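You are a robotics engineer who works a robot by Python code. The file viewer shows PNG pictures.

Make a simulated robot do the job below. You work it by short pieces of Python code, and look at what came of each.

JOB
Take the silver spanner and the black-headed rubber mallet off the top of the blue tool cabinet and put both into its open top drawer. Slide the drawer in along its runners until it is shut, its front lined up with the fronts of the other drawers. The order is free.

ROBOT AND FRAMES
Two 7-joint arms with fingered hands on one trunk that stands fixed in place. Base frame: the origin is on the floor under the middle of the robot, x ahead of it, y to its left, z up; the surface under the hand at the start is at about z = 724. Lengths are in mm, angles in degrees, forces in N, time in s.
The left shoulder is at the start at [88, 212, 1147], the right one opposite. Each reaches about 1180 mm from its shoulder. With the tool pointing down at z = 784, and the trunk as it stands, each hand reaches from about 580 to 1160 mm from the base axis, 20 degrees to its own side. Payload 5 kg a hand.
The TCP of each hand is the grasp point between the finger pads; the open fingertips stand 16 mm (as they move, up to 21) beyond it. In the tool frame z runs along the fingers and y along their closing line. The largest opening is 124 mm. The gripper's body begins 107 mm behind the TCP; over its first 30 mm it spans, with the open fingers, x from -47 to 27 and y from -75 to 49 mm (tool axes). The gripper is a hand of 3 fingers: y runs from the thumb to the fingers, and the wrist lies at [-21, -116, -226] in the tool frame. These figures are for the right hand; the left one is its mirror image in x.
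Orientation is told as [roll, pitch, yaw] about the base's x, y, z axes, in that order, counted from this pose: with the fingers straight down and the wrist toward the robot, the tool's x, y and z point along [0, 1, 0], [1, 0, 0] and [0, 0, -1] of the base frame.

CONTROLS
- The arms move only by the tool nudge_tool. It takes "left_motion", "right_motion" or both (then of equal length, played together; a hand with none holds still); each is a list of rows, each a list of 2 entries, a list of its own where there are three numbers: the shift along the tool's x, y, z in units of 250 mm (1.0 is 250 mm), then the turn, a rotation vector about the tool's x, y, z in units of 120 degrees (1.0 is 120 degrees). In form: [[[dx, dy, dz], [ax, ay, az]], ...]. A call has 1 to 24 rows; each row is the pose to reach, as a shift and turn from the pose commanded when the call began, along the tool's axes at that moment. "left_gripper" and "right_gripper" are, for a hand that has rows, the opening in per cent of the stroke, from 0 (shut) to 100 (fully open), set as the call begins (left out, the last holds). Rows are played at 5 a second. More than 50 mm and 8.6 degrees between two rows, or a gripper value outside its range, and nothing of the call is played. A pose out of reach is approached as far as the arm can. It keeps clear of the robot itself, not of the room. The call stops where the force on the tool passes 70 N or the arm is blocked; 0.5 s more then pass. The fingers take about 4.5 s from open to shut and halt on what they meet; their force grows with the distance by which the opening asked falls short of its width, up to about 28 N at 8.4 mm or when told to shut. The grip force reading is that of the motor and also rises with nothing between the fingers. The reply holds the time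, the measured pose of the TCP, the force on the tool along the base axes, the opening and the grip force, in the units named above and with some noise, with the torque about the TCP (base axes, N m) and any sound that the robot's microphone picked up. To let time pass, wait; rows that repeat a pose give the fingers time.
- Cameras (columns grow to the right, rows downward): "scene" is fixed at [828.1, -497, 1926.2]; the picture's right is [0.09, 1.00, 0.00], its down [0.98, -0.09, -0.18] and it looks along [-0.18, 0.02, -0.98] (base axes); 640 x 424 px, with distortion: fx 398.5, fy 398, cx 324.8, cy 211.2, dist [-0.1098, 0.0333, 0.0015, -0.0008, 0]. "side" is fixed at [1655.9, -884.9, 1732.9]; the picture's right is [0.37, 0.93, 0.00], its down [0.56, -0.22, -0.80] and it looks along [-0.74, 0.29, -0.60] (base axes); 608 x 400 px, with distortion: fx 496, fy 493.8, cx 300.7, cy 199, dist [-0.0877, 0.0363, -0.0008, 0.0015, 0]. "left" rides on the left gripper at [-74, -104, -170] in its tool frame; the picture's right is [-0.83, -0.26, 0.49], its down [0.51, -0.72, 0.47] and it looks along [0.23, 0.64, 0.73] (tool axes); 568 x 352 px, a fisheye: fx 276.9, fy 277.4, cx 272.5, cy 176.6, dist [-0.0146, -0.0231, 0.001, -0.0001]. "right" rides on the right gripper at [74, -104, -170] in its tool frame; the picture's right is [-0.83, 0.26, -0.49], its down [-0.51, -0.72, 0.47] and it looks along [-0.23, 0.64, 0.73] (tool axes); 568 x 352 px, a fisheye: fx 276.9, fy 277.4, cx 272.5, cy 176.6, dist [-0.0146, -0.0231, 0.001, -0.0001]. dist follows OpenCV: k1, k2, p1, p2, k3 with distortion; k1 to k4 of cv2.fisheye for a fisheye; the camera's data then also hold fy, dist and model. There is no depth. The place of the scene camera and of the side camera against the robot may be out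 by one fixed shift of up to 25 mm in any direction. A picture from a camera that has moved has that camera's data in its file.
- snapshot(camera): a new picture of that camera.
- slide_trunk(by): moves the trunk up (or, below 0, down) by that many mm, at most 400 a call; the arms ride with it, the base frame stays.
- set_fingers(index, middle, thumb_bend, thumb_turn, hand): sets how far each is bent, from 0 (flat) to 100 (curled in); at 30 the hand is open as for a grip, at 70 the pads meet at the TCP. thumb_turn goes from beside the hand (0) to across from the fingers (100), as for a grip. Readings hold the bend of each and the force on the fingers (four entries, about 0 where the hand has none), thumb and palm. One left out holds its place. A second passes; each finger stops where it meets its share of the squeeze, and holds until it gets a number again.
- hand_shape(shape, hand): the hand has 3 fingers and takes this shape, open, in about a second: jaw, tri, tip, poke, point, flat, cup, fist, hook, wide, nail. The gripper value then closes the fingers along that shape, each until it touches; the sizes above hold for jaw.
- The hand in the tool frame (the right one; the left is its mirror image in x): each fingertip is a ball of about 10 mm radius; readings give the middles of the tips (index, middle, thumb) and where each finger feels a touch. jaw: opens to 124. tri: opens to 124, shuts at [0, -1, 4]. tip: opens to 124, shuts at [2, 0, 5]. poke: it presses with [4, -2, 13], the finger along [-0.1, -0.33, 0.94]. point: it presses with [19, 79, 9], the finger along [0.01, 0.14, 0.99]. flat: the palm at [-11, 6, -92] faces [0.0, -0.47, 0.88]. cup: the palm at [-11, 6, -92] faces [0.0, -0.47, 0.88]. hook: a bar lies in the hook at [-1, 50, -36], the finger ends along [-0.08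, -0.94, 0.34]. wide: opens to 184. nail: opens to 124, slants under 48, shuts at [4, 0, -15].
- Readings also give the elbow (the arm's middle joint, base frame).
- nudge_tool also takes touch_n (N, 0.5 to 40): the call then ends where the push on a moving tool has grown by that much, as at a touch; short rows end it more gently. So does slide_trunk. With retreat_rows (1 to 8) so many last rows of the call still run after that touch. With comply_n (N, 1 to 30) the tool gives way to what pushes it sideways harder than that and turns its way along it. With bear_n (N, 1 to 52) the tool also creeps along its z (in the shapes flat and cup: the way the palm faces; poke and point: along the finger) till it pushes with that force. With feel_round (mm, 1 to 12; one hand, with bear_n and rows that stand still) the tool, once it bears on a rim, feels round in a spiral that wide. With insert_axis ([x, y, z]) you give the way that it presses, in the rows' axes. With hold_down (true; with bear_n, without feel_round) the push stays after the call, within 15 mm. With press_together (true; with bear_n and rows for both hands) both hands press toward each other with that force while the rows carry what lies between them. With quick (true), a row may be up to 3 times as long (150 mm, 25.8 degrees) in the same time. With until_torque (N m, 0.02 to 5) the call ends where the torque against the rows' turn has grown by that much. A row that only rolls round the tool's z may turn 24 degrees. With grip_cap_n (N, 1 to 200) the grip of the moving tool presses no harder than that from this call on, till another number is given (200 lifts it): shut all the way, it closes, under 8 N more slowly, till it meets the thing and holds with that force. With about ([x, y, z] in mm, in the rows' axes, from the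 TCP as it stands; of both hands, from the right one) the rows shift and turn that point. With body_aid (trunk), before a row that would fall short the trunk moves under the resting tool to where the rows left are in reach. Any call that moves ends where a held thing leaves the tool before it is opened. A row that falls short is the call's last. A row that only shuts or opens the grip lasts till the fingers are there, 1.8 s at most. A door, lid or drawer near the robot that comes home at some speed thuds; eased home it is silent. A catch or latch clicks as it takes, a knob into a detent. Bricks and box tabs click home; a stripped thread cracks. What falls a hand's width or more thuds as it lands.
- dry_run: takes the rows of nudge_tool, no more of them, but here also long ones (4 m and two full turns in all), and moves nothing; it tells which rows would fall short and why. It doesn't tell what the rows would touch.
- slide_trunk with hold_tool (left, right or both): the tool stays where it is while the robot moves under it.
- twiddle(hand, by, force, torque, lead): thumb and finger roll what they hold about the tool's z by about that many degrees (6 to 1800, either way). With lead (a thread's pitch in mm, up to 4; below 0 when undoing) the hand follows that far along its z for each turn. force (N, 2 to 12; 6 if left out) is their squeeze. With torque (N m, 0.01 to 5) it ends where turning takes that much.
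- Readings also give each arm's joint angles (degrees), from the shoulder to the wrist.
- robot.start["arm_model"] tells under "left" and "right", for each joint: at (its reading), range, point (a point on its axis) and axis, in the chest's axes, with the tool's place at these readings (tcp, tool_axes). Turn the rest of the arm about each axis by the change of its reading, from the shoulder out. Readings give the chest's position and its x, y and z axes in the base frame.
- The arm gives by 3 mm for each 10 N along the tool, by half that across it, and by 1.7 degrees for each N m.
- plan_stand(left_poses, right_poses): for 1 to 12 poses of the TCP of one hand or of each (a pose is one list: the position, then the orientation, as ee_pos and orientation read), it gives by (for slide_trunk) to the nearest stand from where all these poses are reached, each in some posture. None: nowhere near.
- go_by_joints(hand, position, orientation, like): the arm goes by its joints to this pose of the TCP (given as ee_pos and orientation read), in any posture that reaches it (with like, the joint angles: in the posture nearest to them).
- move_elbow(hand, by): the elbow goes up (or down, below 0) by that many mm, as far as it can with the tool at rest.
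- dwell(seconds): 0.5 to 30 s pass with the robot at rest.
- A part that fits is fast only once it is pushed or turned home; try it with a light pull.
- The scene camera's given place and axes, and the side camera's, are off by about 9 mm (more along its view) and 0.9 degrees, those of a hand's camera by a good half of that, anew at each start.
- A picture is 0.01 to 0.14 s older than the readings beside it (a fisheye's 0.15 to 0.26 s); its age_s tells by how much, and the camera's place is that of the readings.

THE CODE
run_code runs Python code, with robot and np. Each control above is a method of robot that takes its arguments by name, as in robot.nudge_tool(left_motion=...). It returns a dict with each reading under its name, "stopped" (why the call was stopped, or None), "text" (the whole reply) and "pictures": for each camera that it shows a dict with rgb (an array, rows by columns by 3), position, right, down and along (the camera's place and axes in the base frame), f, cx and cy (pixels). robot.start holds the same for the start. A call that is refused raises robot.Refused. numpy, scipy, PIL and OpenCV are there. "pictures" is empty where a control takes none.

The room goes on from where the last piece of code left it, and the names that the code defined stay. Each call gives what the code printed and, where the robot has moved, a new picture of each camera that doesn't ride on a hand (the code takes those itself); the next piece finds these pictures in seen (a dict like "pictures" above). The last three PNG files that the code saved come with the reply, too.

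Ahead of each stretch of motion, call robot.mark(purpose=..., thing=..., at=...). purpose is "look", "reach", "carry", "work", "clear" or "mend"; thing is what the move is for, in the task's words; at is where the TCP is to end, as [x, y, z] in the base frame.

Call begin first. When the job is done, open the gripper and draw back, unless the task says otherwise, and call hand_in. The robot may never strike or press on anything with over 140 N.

Request:
begin()

```text
The code runs in /workdir/runs/start0.
clock: 0.0
left_ee_pos: [832.3, -25.8, 1116.6]
left_orientation: [0.0, 0.0, 0.0]
left_force: [0.2, -0.2, -0.1]
left_ft_torque: [-0.03, 0.02, 0.0]
left_grip_width: 123.8
left_finger_force: 0.0
left_shape: jaw
left_bend: [30.0, 30.0, 30.0, 97.0]
left_finger forces: [0.0, 0.1, 0.0, 0.1, 0.0, 0.0]
left_fingertips: [[-8.9, 70.9, 4.3], [15.7, 70.7, 4.5], [0.1, -71.5, 2.2]]
left_joint angles: [104.0, 6.7, -35.2, 91.8, 26.3, -115.2, 39.6]
left_elbow: [552.0, 244.7, 1019.3]
right_ee_pos: [458.6, -519.9, 1138.7]
right_orientation: [0.1, 0.0, 0.0]
right_force: [0.0, 0.9, 0.7]
right_ft_torque: [0.01, 0.01, -0.01]
right_grip_width: 123.7
right_finger_force: 0.2
right_shape: jaw
right_bend: [30.0, 30.0, 30.0, 97.0]
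right_finger forces: [0.1, 0.0, 0.0, 0.1, 0.0, 0.0]
right_fingertips: [[8.2, 71.2, 4.9], [-15.9, 72.2, 4.4], [-0.2, -71.1, 2.0]]
right_joint angles: [20.7, 72.8, 60.2, 127.8, 86.8, -104.2, 23.2]
right_elbow: [78.9, -679.0, 1031.1]
trunk travel left (down, up): [-339.0, 224.0]
chest position: [71.6, 0.5, 1157.6]
chest axes: [[0.8377, -0.0003, -0.5461], [0.0004, 1.0, 0.0], [0.5461, -0.0002, 0.8377]]
at 0 s; pictures: scene, side
```

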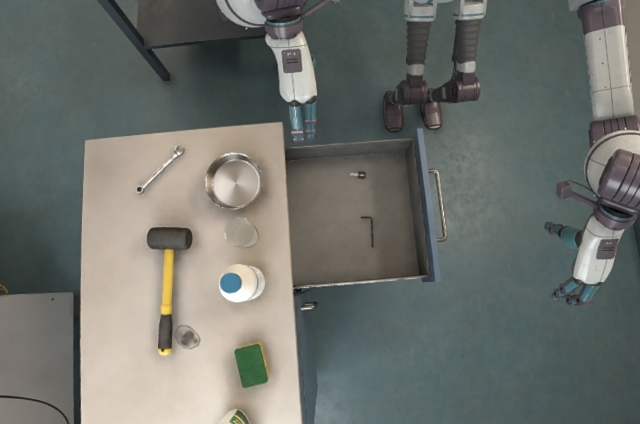

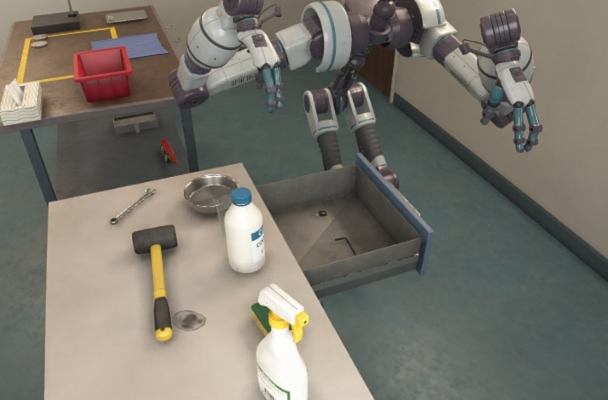

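```python
import numpy as np, cv2, json
from PIL import Image
S=robot.start
print(S.keys())
for k,v in S['pictures'].items():
    print(k,{kk:(vv if kk!='rgb' else vv.shape) for kk,vv in v.items()})
print(S['arm_model'])
def save(img,name,scale=1,crop=None):
    a=np.asarray(img).astype(np.uint8)
    if crop: a=a[crop[1]:crop[3],crop[0]:crop[2]]
    if scale!=1: a=cv2.resize(a,None,fx=scale,fy=scale,interpolation=cv2.INTER_CUBIC)
    Image.fromarray(a).save(name)
save(S['pictures']['scene']['rgb'],'scene.png',2.5)
save(S['pictures']['side']['rgb'],'side.png',2.5)
r=robot.snapshot(camera='right'); l=robot.snapshot(camera='left')
print(r['text'])
R0=r['pictures']['right'];L0=l['pictures']['left']
print({kk:(vv if kk!='rgb' else vv.shape) for kk,vv in R0.items()})
save(np.vstack([R0['rgb'],L0['rgb']]),'hands.png',2)
```

```text
dict_keys(['stopped', 'text', 'clock', 'left_ee_pos', 'left_orientation', 'left_force', 'left_ft_torque', 'left_grip_width', 'left_finger_force', 'left_shape', 'left_bend', 'left_finger forces', 'left_fingertips', 'left_joint angles', 'left_elbow', 'right_ee_pos', 'right_orientation', 'right_force', 'right_ft_torque', 'right_grip_width', 'right_finger_force', 'right_shape', 'right_bend', 'right_finger forces', 'right_fingertips', 'right_joint angles', 'right_elbow', 'trunk travel left (down, up)', 'chest position', 'chest axes', 'pictures', 'arm_model'])
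scene {'position': array([ 828.1, -497. , 1926.2]), 'right': array([0.0923, 0.9957, 0.    ]), 'down': array([ 0.9785, -0.0907, -0.185 ]), 'along': array([-0.1842,  0.0171, -0.9827]), 'f': 398.5, 'cx': 324.8, 'cy': 211.2, 'fy': 398.0, 'dist': array([-0.1098,  0.0333,  0.0015, -0.0008,  0.    ]), 'model': 'radial', 'age_s': 0.09, 'rgb': (424, 640, 3)}
right {'position': array([ 354.8, -447. , 1308.4]), 'right': array([ 0.2608, -0.8307,  0.492 ]), 'down': array([-0.7226, -0.5059, -0.4713]), 'along': array([ 0.6402, -0.2326, -0.7321]), 'f': 276.9, 'cx': 272.5, 'cy': 176.6, 'fy': 277.4, 'dist': array([-0.0146, -0.0231,  0.001 , -0.0001]), 'model': 'fisheye', 'age_s': 0.178, 'rgb': (352, 568, 3)}
left {'position': array([ 727.2, -100.6, 1288.5]), 'right': array([-0.2622, -0.8303, -0.4917]), 'down': array([-0.7213,  0.5071, -0.4717]), 'along': array([ 0.641,  0.231, -0.732]), 'f': 276.9, 'cx': 272.5, 'cy': 176.6, 'fy': 277.4, 'dist': array([-0.0146, -0.0231,  0.001 , -0.0001]), 'model': 'fisheye', 'age_s': 0.229, 'rgb': (352, 568, 3)}
side {'position': array([1655.9, -884.9, 1732.9]), 'right': array([0.3664, 0.9305, 0.    ]), 'down': array([ 0.5588, -0.22  , -0.7996]), 'along': array([-0.744 ,  0.293 , -0.6005]), 'f': 496.0, 'cx': 300.7, 'cy': 199.0, 'fy': 493.8, 'dist': array([-0.0877,  0.0363, -0.0008,  0.0015,  0.    ]), 'model': 'radial', 'age_s': 0.062, 'rgb': (400, 608, 3)}
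{'left': {'at': [103.97, 6.72, -35.24, 91.82, 26.31, -115.17, 39.55], 'range': [[-66.0, 170.0], [-23.0, 147.0], [-147.0, 147.0], [2.0, 144.0], [-164.0, 164.0], [-115.0, 115.0], [-172.0, 172.0]], 'point': [[20.0, 127.9, 0.0], [20.0, 211.7, 0.0], [158.3, 228.5, 34.4], [476.3, 247.1, 143.7], [487.8, 169.2, 266.4], [439.1, -3.9, 506.9], [490.8, -3.9, 488.2]], 'axis': [[0.0, -1.0, 0.0], [-0.2414, 0.0, 0.9704], [-0.9638, -0.117, -0.2398], [0.232, -0.8111, -0.5369], [0.1623, 0.5765, -0.8008], [-0.2171, -0.7709, -0.5989], [-0.9402, 0.0001, 0.3406]], 'slides': [False, False, False, False, False, False, False], 'tcp': [659.2, -25.3, 381.2], 'tool_axes': [[0.0002, 1.0, 0.0002], [0.8379, -0.0003, 0.5459], [0.5459, 0.0001, -0.8379]]}, 'right': {'at': [20.69, 72.75, 60.18, 127.83, 86.85, -104.24, 23.25], 'range': [[-66.0, 170.0], [-23.0, 147.0], [-147.0, 147.0], [2.0, 144.0], [-164.0, 164.0], [-115.0, 115.0], [-172.0, 172.0]], 'point': [[20.0, -128.0, 0.0], [20.0, -211.7, 0.0], [35.0, -348.8, -39.8], [76.3, -677.9, -98.6], [93.2, -656.6, 44.7], [114.9, -541.7, 321.3], [166.6, -541.7, 302.6]], 'axis': [[0.0, -1.0, 0.0], [-0.9355, 0.0, -0.3534], [0.1048, -0.955, -0.2774], [-0.9794, -0.1475, 0.1377], [0.072, 0.3825, 0.9211], [0.1344, -0.9188, 0.3711], [0.9403, 0.0001, -0.3404]], 'slides': [False, False, False, False, False, False, False], 'tcp': [335.0, -520.3, 195.6], 'tool_axes': [[0.0, 1.0, 0.0001], [0.8378, 0.0, 0.546], [0.546, 0.0001, -0.8378]]}}
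taken
{'position': array([ 354.8, -447. , 1308.4]), 'right': array([ 0.2608, -0.8307,  0.492 ]), 'down': array([-0.7226, -0.5059, -0.4713]), 'along': array([ 0.6402, -0.2326, -0.7321]), 'f': 276.9, 'cx': 272.5, 'cy': 176.6, 'fy': 277.4, 'dist': array([-0.0146, -0.0231,  0.001 , -0.0001]), 'model': 'fisheye', 'age_s': 0.178, 'rgb': (352, 568, 3)}
at 0 s; pictures: scene.png, side.png, hands.png
```

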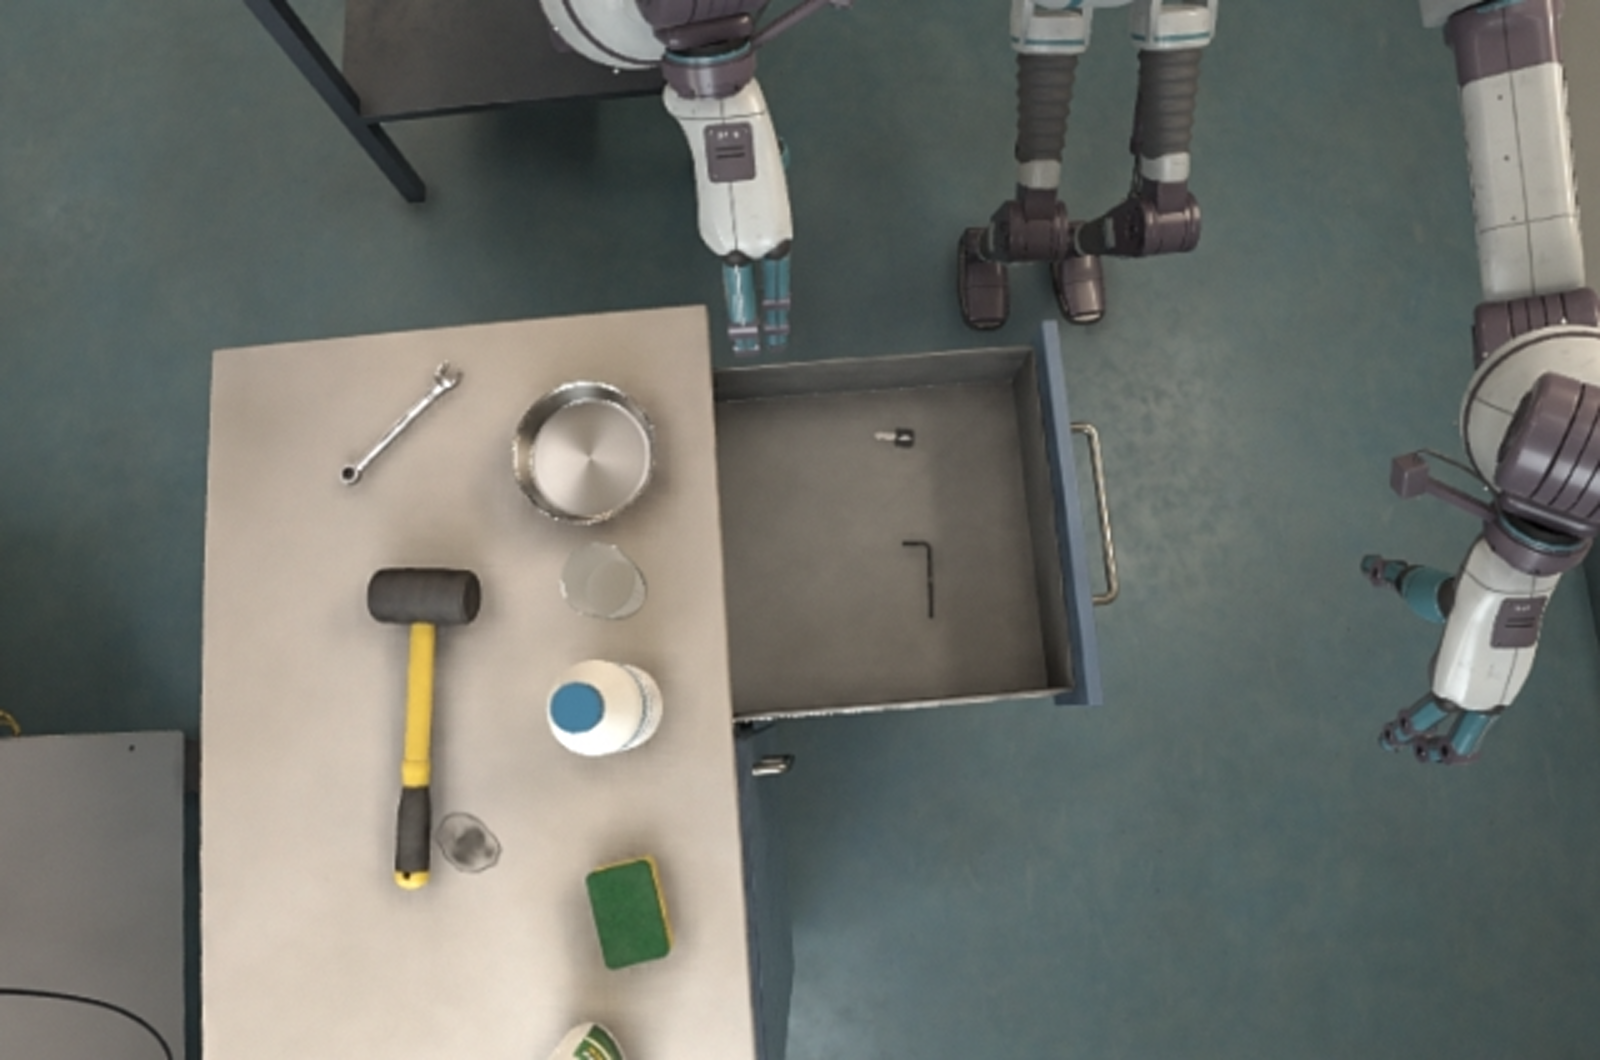

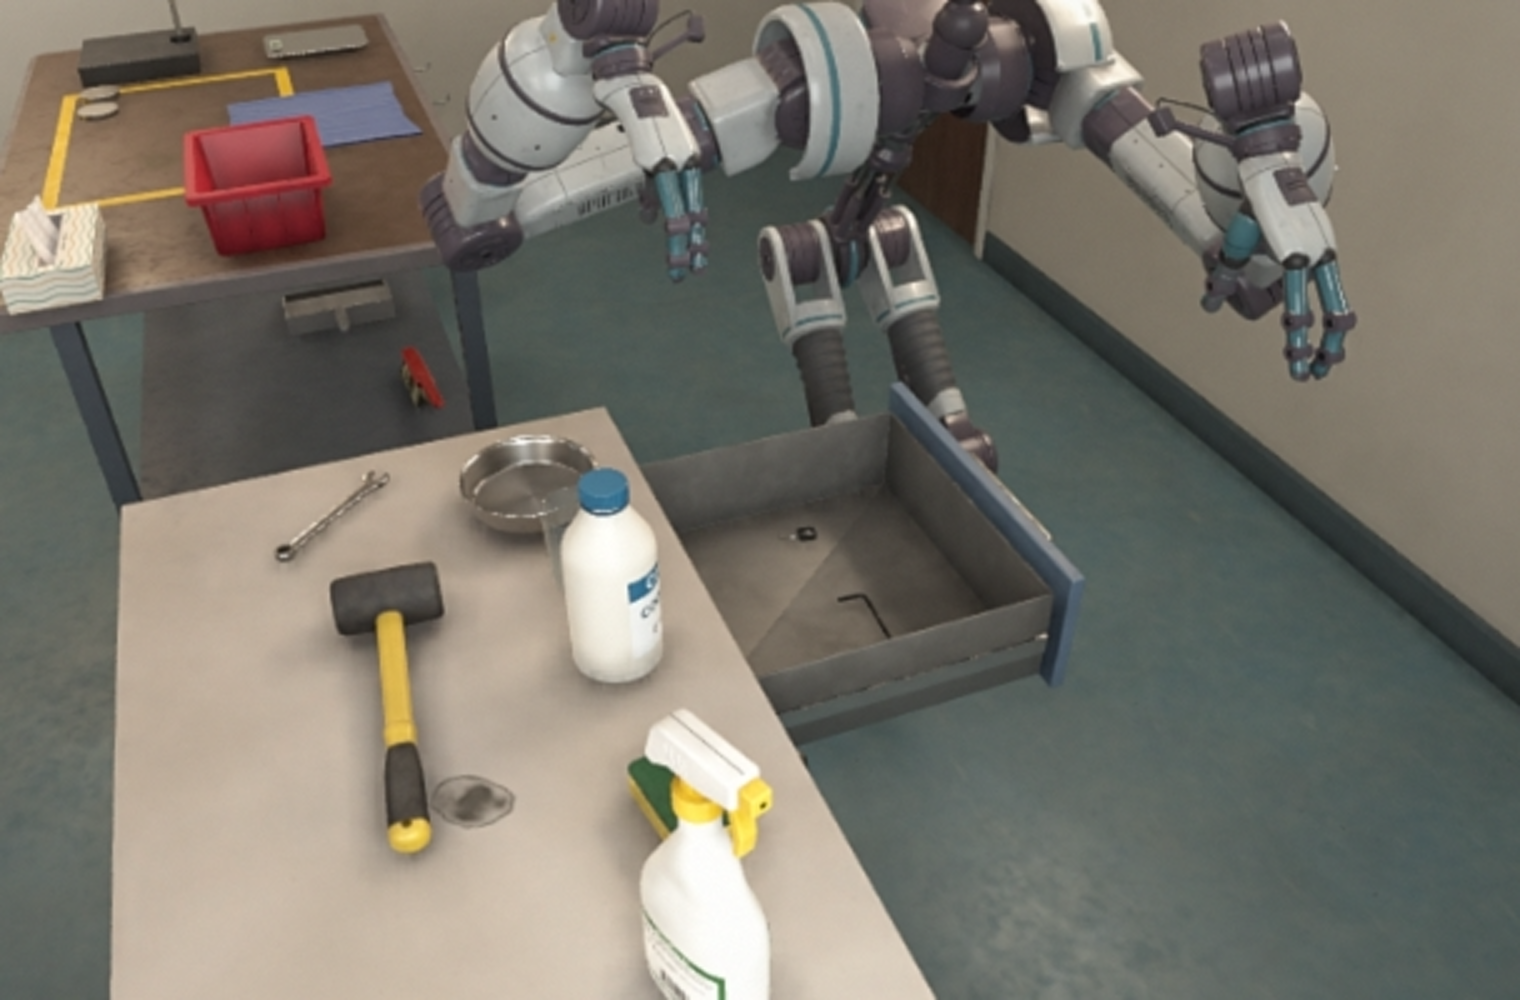

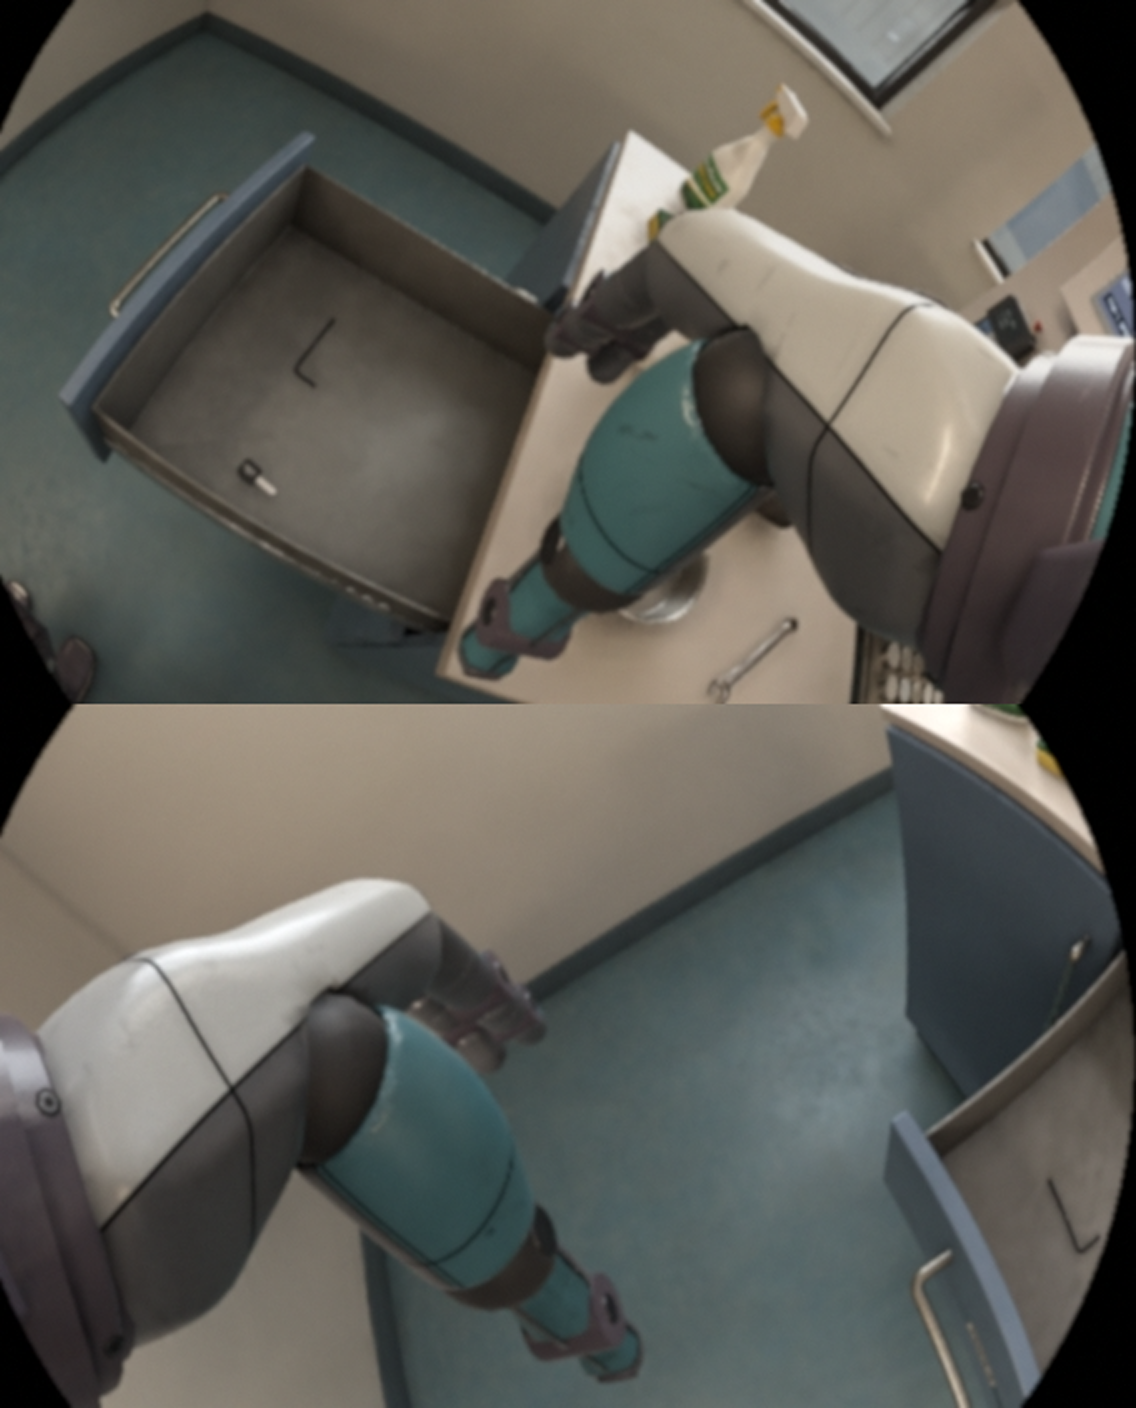

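```python
def Kof(c): return np.array([[c['f'],0,c['cx']],[0,c['fy'],c['cy']],[0,0,1.]])
def Rof(c): return np.array([c['right'],c['down'],c['along']]).T
def ray(c,u,v):
    p=np.array([[[u,v]]],float)
    if c['model']=='fisheye':
        x=(u-c['cx'])/c['f']; y=(v-c['cy'])/c['fy']; td=np.hypot(x,y); k=c['dist']; t=td
        for _ in range(30):
            f=t*(1+k[0]*t**2+k[1]*t**4+k[2]*t**6+k[3]*t**8)-td
            t-=f/(1+3*k[0]*t**2+5*k[1]*t**4+7*k[2]*t**6+9*k[3]*t**8)
        d=np.array([np.sin(t)*x/max(td,1e-9),np.sin(t)*y/max(td,1e-9),np.cos(t)])
    else:
        q=cv2.undistortPointsIter(p,Kof(c),np.array(c['dist']),None,None,(3,100,1e-9))[0,0]; d=np.array([q[0],q[1],1.])
    d=Rof(c)@d
    return np.array(c['position'],float),d/np.linalg.norm(d)
def proj(c,P):
    P=np.atleast_2d(np.array(P,float)); Q=(P-np.array(c['position']))@Rof(c)
    if c['model']=='fisheye':
        r=np.hypot(Q[:,0],Q[:,1]); t=np.arctan2(r,Q[:,2]); k=c['dist']
        td=t*(1+k[0]*t**2+k[1]*t**4+k[2]*t**6+k[3]*t**8)
        return np.c_[c['cx']+c['f']*td*Q[:,0]/r,c['cy']+c['fy']*td*Q[:,1]/r]
    return cv2.projectPoints(Q,np.zeros(3),np.zeros(3),Kof(c),np.array(c['dist']))[0][:,0]
def onz(c,u,v,z):
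    o,d=ray(c,u,v); return o+d*(z-o[2])/d[2]
def tri(obs):
    A=np.zeros((3,3));b=np.zeros(3);rs=[ray(*o) for o in obs]
    for o,d in rs:
        M=np.eye(3)-np.outer(d,d);A+=M;b+=M@o
    P=np.linalg.solve(A,b)
    return P.round(1),[round(float(np.linalg.norm(np.cross(P-o,d))),1) for o,d in rs]
def zoom(c,box,s,name=None,pts=None,step=10):
    a=np.asarray(c['rgb'] if isinstance(c,dict) else c).astype(np.uint8)[box[1]:box[3],box[0]:box[2]]
    a=cv2.resize(a,None,fx=s,fy=s,interpolation=cv2.INTER_CUBIC).copy()
    for u in range((box[0]//step+1)*step,box[2],step):
        x=int((u-box[0]+.5)*s); cv2.line(a,(x,0),(x,6),(255,0,0),1); cv2.putText(a,str(u),(x-12,18),0,0.38,(255,0,0),1)
    for v in range((box[1]//step+1)*step,box[3],step):
        y=int((v-box[1]+.5)*s); cv2.line(a,(0,y),(6,y),(255,0,0),1); cv2.putText(a,str(v),(8,y+4),0,0.38,(255,0,0),1)
    if pts is not None:
        for p in pts:
            x=int(round((p[0]-box[0]+.5)*s));y=int(round((p[1]-box[1]+.5)*s)); cv2.drawMarker(a,(x,y),(0,255,0),cv2.MARKER_CROSS,9,1)
    if name: Image.fromarray(a).save(name)
    return a
def avg(cam,n=8):
    ps=[robot.snapshot(camera=cam)['pictures'][cam] for _ in range(n)]
    c=dict(ps[-1]); c['rgb']=np.mean([p['rgb'].astype(float) for p in ps],0).round().astype(np.uint8)
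    for k in ['position','right','down','along']: c[k]=np.mean([p[k] for p in ps],0)
    return c
SC=avg('scene');SD=avg('side');R0=avg('right');L0=avg('left')
zoom(SC,(70,110,300,370),5,'a.png');zoom(SD,(40,150,300,360),5,'b.png');zoom(SC,(270,115,460,325),6,'c.png')
print(robot.dwell.__doc__)
```

```text
None
at 0 s; pictures: a.png, b.png, c.png
```

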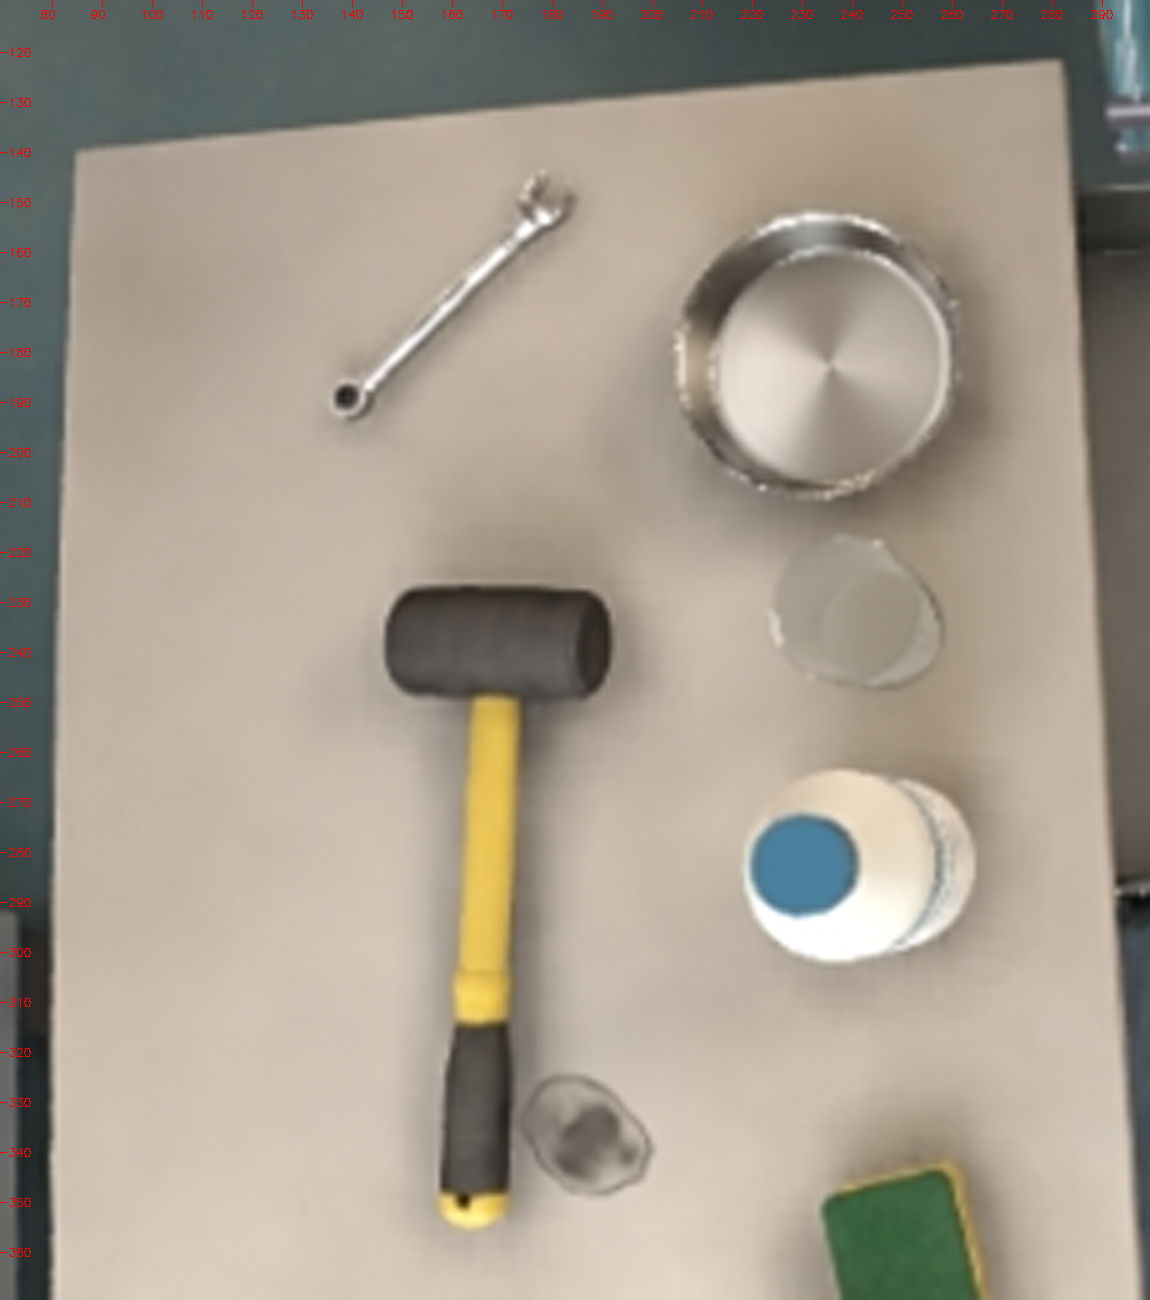

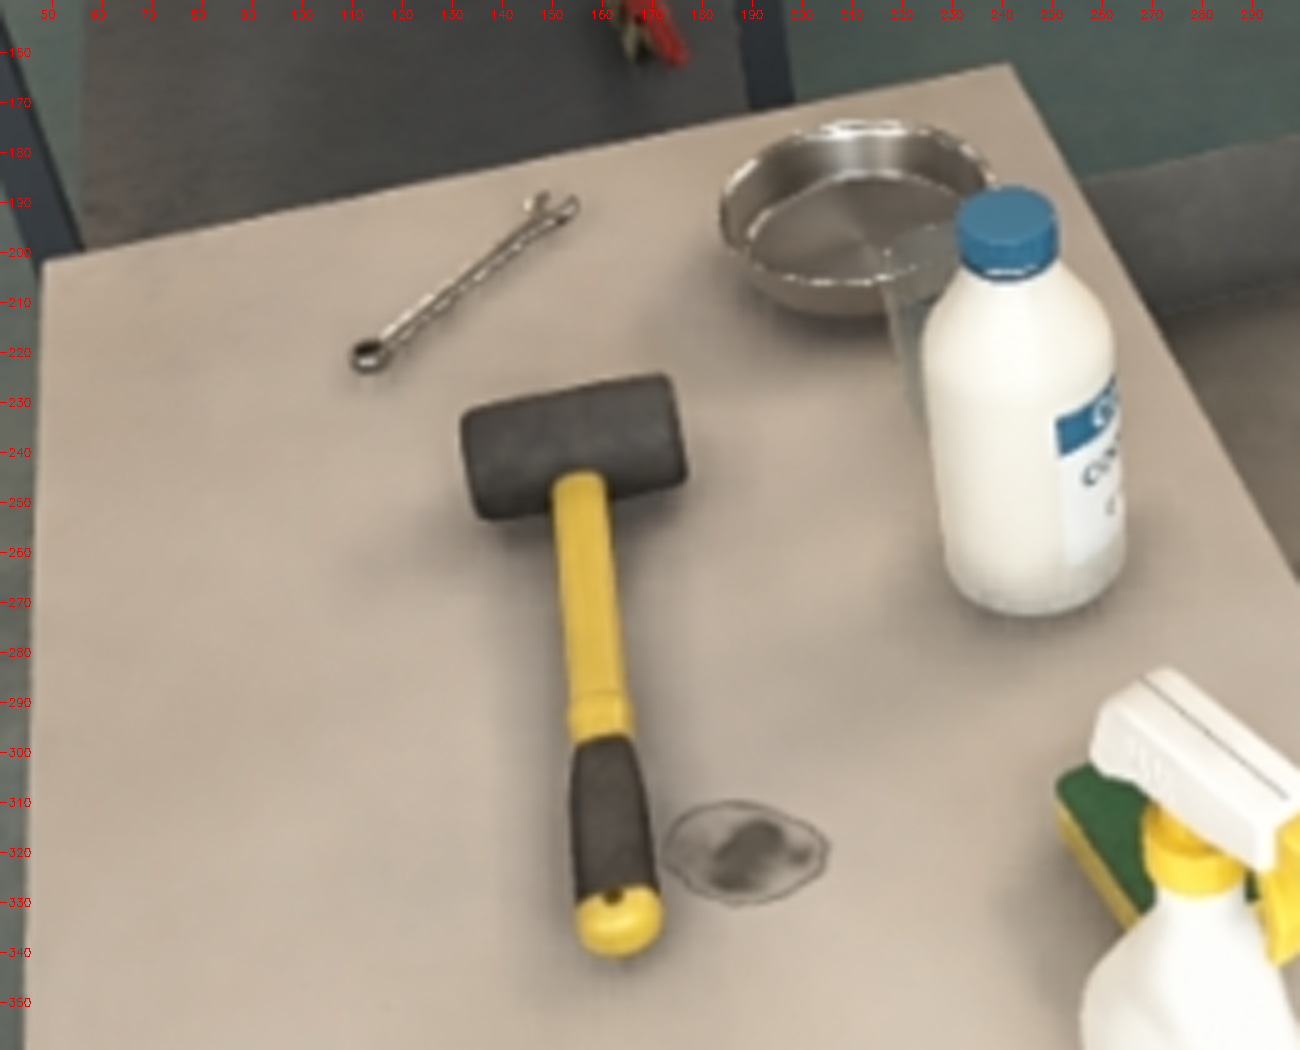

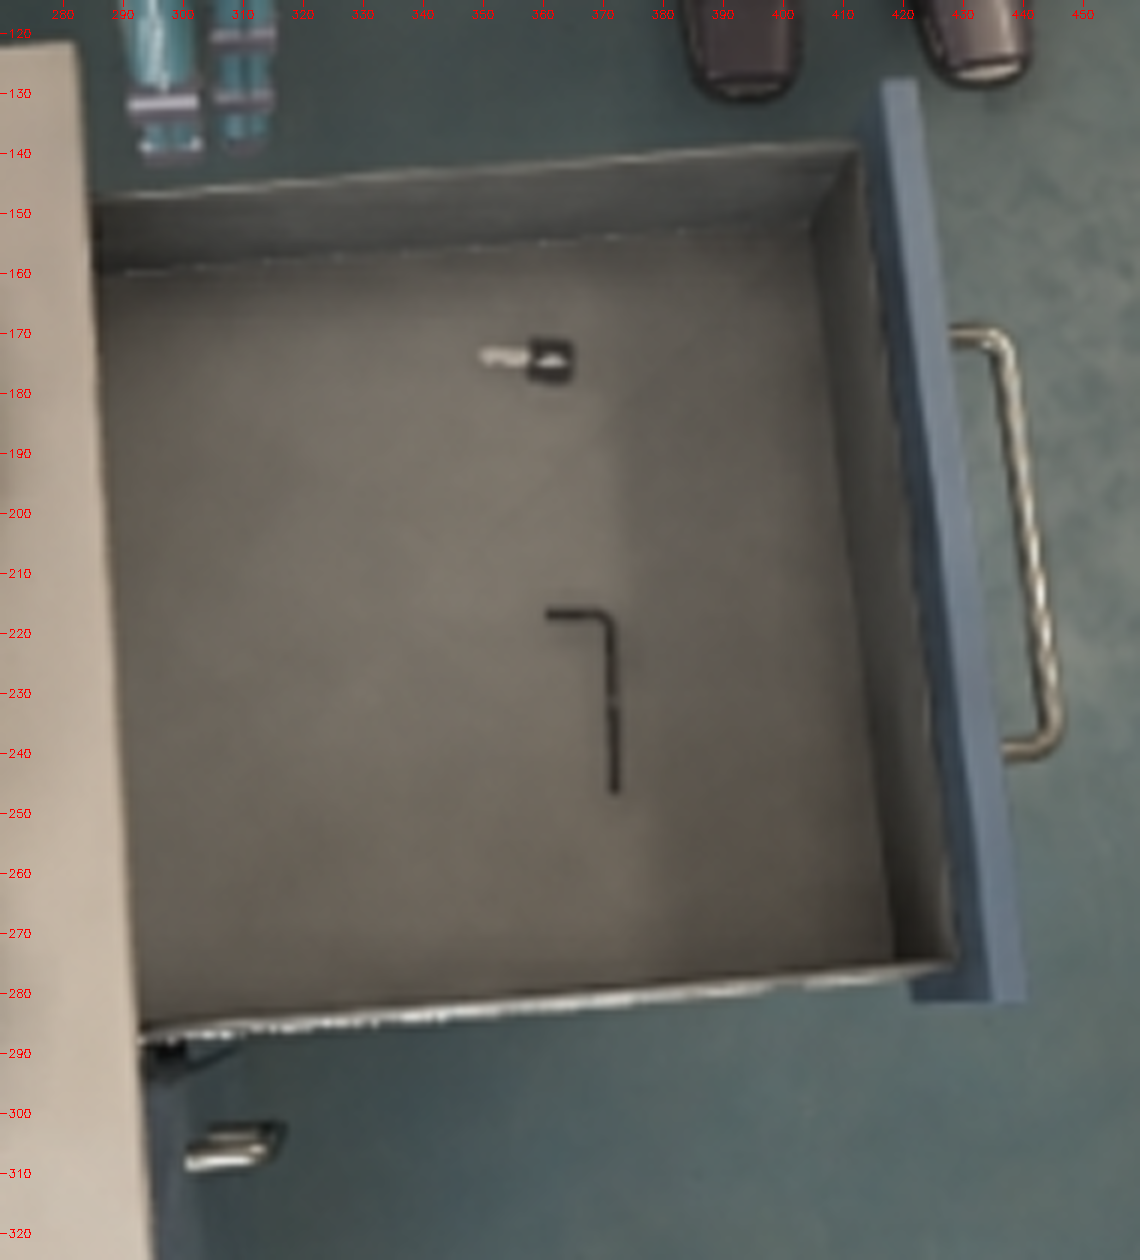

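```python
zoom(SD,(235,140,450,310),6,'a.png');zoom(R0,(20,50,320,352),4,'b.png');
a=zoom(L0,(420,170,568,352),5);b=zoom(R0,(290,261,440,352),7)
z=np.zeros((910,740+1050,3),np.uint8);z[:a.shape[0],:740]=a;z[:b.shape[0],740:]=b;save(z,'c.png')
```

```text
at 0 s; pictures: a.png, b.png, c.png
```

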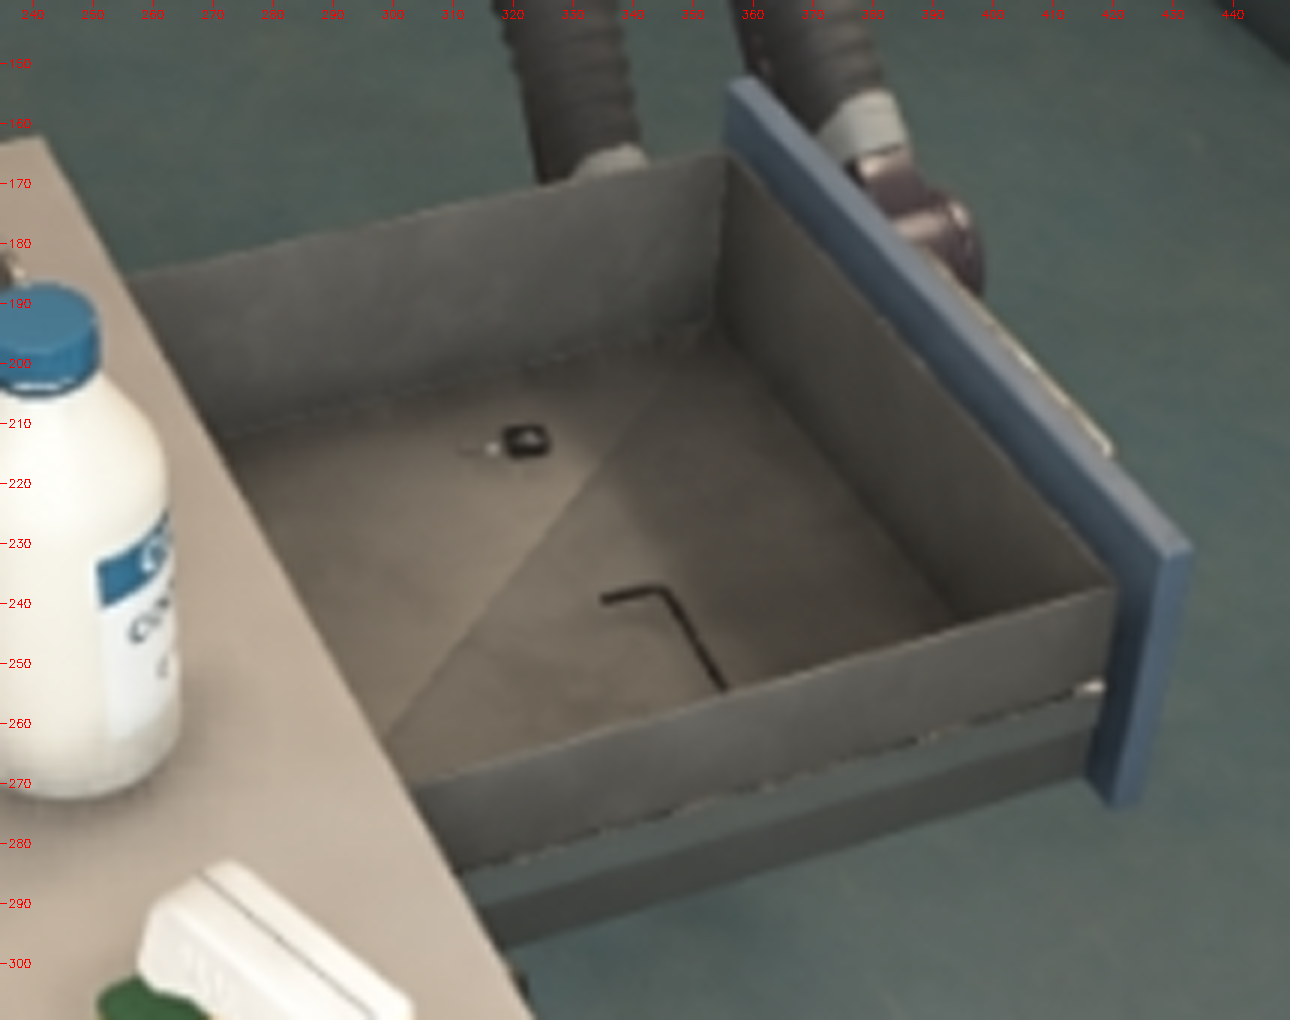

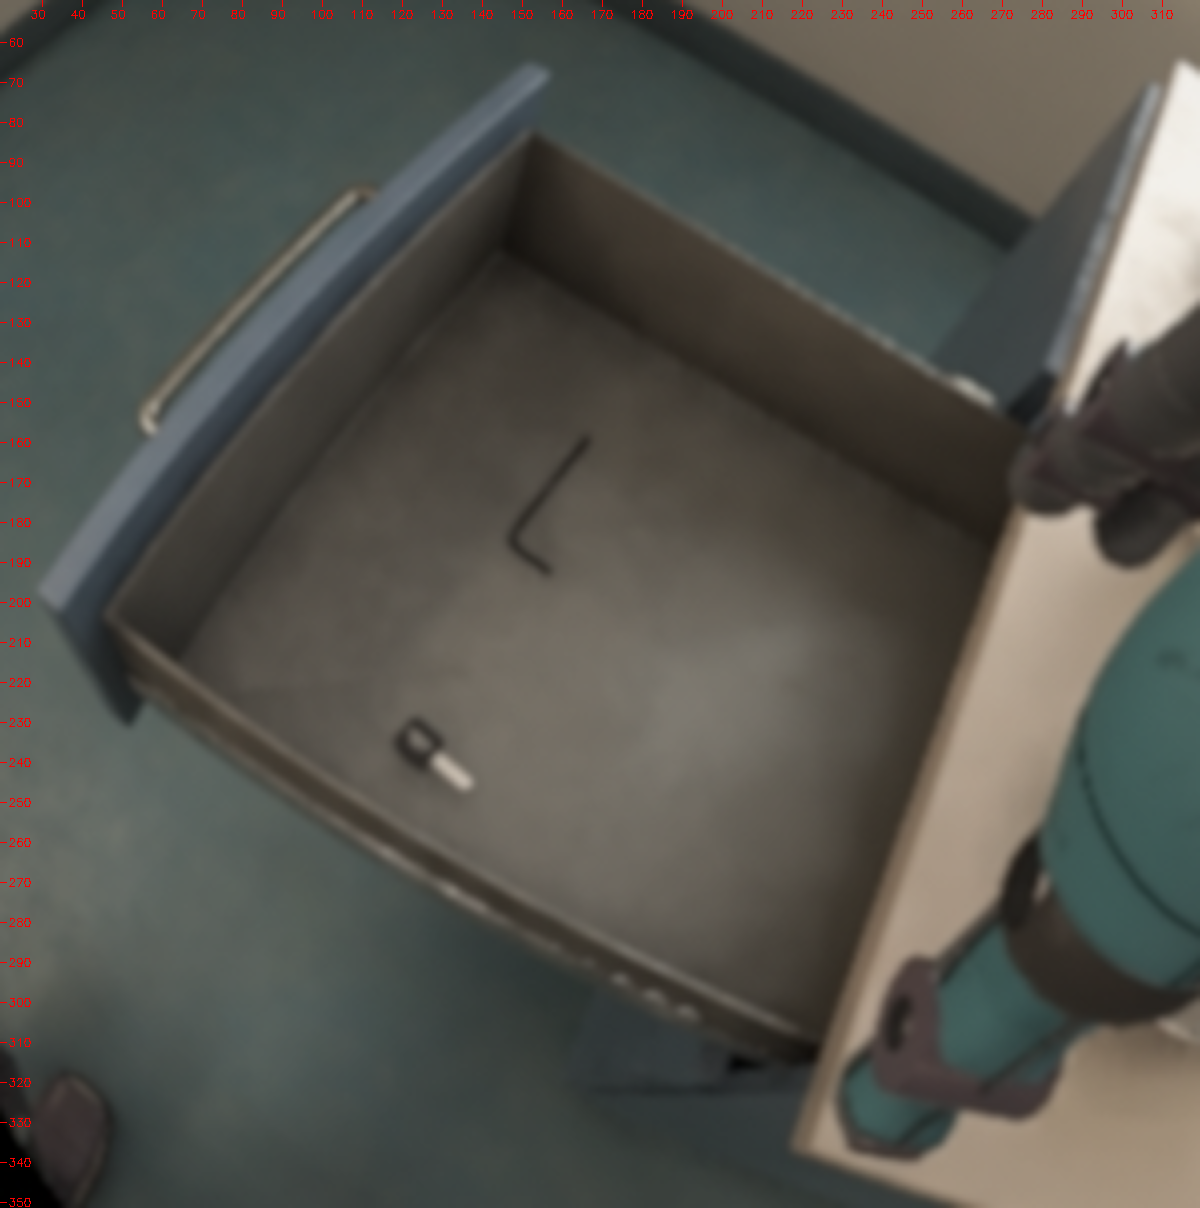

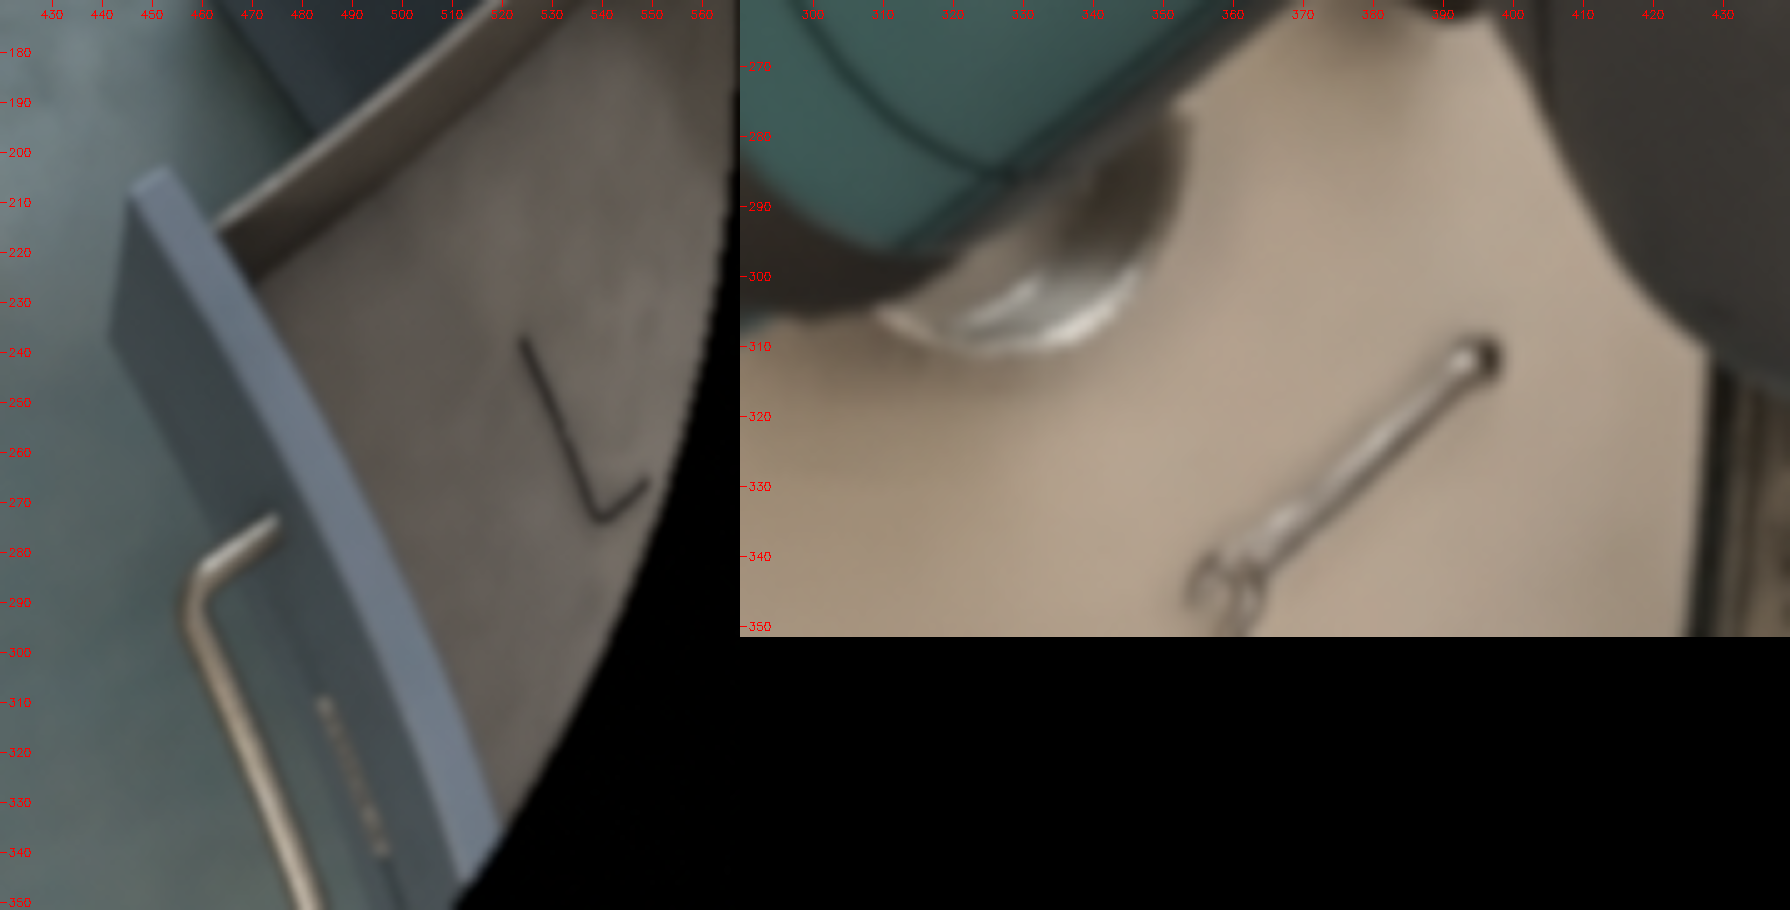

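```python
OBS={
'cabNL':{'SC':(84.7,139.9),'SD':(48.3,201.9)},
'cabNF':{'SC':(281.9,121.5),'SD':(241.5,162.1),'R0':(221.5,336)},
'ring':{'SC':(138.9,188.9),'SD':(113.1,220.1),'R0':(394.4,311.8)},
'jaw':{'SC':(178.7,150.7),'SD':(149.3,192.1),'R0':(359.2,343.4)},
'hole':{'SC':(162.1,349.5),'SD':(162.1,328.7)},
'cap':{'SC':(230.1,282.3),'SD':(240.7,192.1)},
'stain':{'SC':(195.1,340.5),'SD':(199.5,320.7)},
'fNi':{'SC':(416.3,127.8),'SD':(355.8,153.3),'R0':(34.5,202.5)},
'fNo':{'SC':(422,127.5),'SD':(359.8,152.2),'R0':(29.3,198.5)},
'fFi':{'SC':(435,281.3),'SD':(428.8,232.5),'R0':(157.3,67.8),'L0':(452.5,202.7)},
'fFo':{'SC':(440.5,281.2),'SD':(433.5,231),'R0':(152.5,65.3),'L0':(445.5,207.1)},
'key':{'SC':(361.3,174.7),'SD':(322.3,213),'R0':(124.3,235)},
'alS':{'SC':(360.5,216.8),'SD':(334.7,239.3),'R0':(157.3,192.8),'L0':(549.5,265.9)},
'alC':{'SC':(370.8,217.3),'SD':(344.8,238),'R0':(147.5,184.8),'L0':(539.3,273.5)},
'alL':{'SC':(372,247),'R0':(166.5,159),'L0':(523.9,237.1)},
'bNF':{'SC':(412.8,138.3),'SD':(355.7,164.8),'R0':(46.5,202)},
'bFF':{'SC':(428.7,275.2),'SD':(420,236.7),'R0':(153,82.3)},
'flNF':{'SC':(404.8,151.8),'SD':(353.7,192.5)},
}
CAM={'SC':SC,'SD':SD,'R0':R0,'L0':L0}
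for k,o in OBS.items():
    print(k,tri([(CAM[c],*uv) for c,uv in o.items()]), tri([(CAM[c],*uv) for c,uv in o.items() if c in('SC','SD')]) if 'SD' in o else '')
from scipy.spatial.transform import Rotation as Rot, Slerp
RB=np.array([[0,1,0],[1,0,0],[0,0,-1.]]).T
def Rori(o): return Rot.from_euler('xyz',o,degrees=True).as_matrix()@RB
def oriR(R): return Rot.from_matrix(R@RB.T).as_euler('xyz',degrees=True)
def tips(r,h): return np.array(r[h+'_ee_pos'])+np.array(r[h+'_fingertips'])@Rori(r[h+'_orientation']).T
TR=tips(S,'right');TL=tips(S,'left')
a=zoom(SC,(270,40,340,150),7,pts=proj(SC,TR));b=zoom(SC,(530,205,620,315),7,pts=proj(SC,TL))
save(np.hstack([a,b]),'a.png')
a=zoom(SD,(240,50,310,130),8,pts=proj(SD,TR));b=zoom(SD,(470,85,550,165),8,pts=proj(SD,TL))
save(np.hstack([a,b]),'b.png')
a=zoom(R0,(210,130,350,350),4,pts=proj(R0,TR));b=zoom(L0,(200,130,340,350),4,pts=proj(L0,TL))
save(np.hstack([a,b]),'c.png')
```

```text
cabNL (array([  359.2, -1150.4,   886.5]), [4.8, 4.8]) (array([  359.2, -1150.4,   886.5]), [4.8, 4.8])
cabNF (array([ 386.2, -578.9,  910.7]), [9.5, 5.4, 5.9]) (array([ 370.3, -575.9,  894.2]), [2.0, 2.0])
ring (array([ 539. , -972.9,  906.9]), [9.3, 7.5, 11.1]) (array([ 525.4, -979.5,  896.5]), [2.5, 2.5])
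jaw (array([ 442.9, -864. ,  907.4]), [10.5, 7.8, 9.4]) (array([ 425.5, -868.8,  892.4]), [3.3, 3.3])
hole (array([ 950.7, -915.2,  912.6]), [0.7, 0.7]) (array([ 950.7, -915.2,  912.6]), [0.7, 0.7])
cap (array([ 803.9, -689.3, 1102.6]), [0.6, 0.6]) (array([ 803.9, -689.3, 1102.6]), [0.6, 0.6])
stain (array([ 937.3, -837.2,  889.4]), [1.3, 1.3]) (array([ 937.3, -837.2,  889.4]), [1.3, 1.3])
fNi (array([ 422.1, -208.3,  872.6]), [11.6, 4.2, 14.6]) (array([ 411.1, -196.6,  864.8]), [0.9, 0.9])
fNo (array([ 421.6, -192.9,  872. ]), [12.2, 4.2, 15.8]) (array([ 411.7, -181.2,  866.1]), [1.7, 1.7])
fFi (array([ 850. , -215. ,  874.1]), [9.2, 12.0, 10.7, 11.8]) (array([ 846.5, -201.4,  865.8]), [4.0, 4.0])
fFo (array([ 850.5, -200.5,  874.1]), [8.9, 12.1, 11.1, 12.5]) (array([ 847.6, -187.3,  867.5]), [3.8, 3.8])
key (array([ 506.7, -360.5,  732.3]), [10.3, 4.4, 10.5]) (array([ 495.3, -351.1,  717.2]), [0.4, 0.4])
alS (array([ 639.2, -380.8,  737.9]), [12.3, 8.8, 6.9, 11.6]) (array([ 629.2, -368.1,  717.4]), [0.0, 0.0])
alC (array([ 644.3, -350.1,  736.6]), [13.1, 9.0, 7.8, 11.7]) (array([ 633.6, -336.1,  716. ]), [0.3, 0.3])
alL (array([ 729.4, -356.4,  744. ]), [9.9, 8.2, 10.2]) 
bNF (array([ 442.3, -215.2,  842.7]), [12.3, 2.9, 13.6]) (array([ 429.6, -203. ,  831.8]), [1.6, 1.6])
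bFF (array([ 829.1, -217.2,  837.9]), [5.0, 8.0, 12.3]) (array([ 828. , -210.7,  839. ]), [2.3, 2.3])
flNF (array([ 432.2, -204.3,  718.9]), [1.1, 1.1]) (array([ 432.2, -204.3,  718.9]), [1.1, 1.1])
at 0 s; pictures: a.png, b.png, c.png
```

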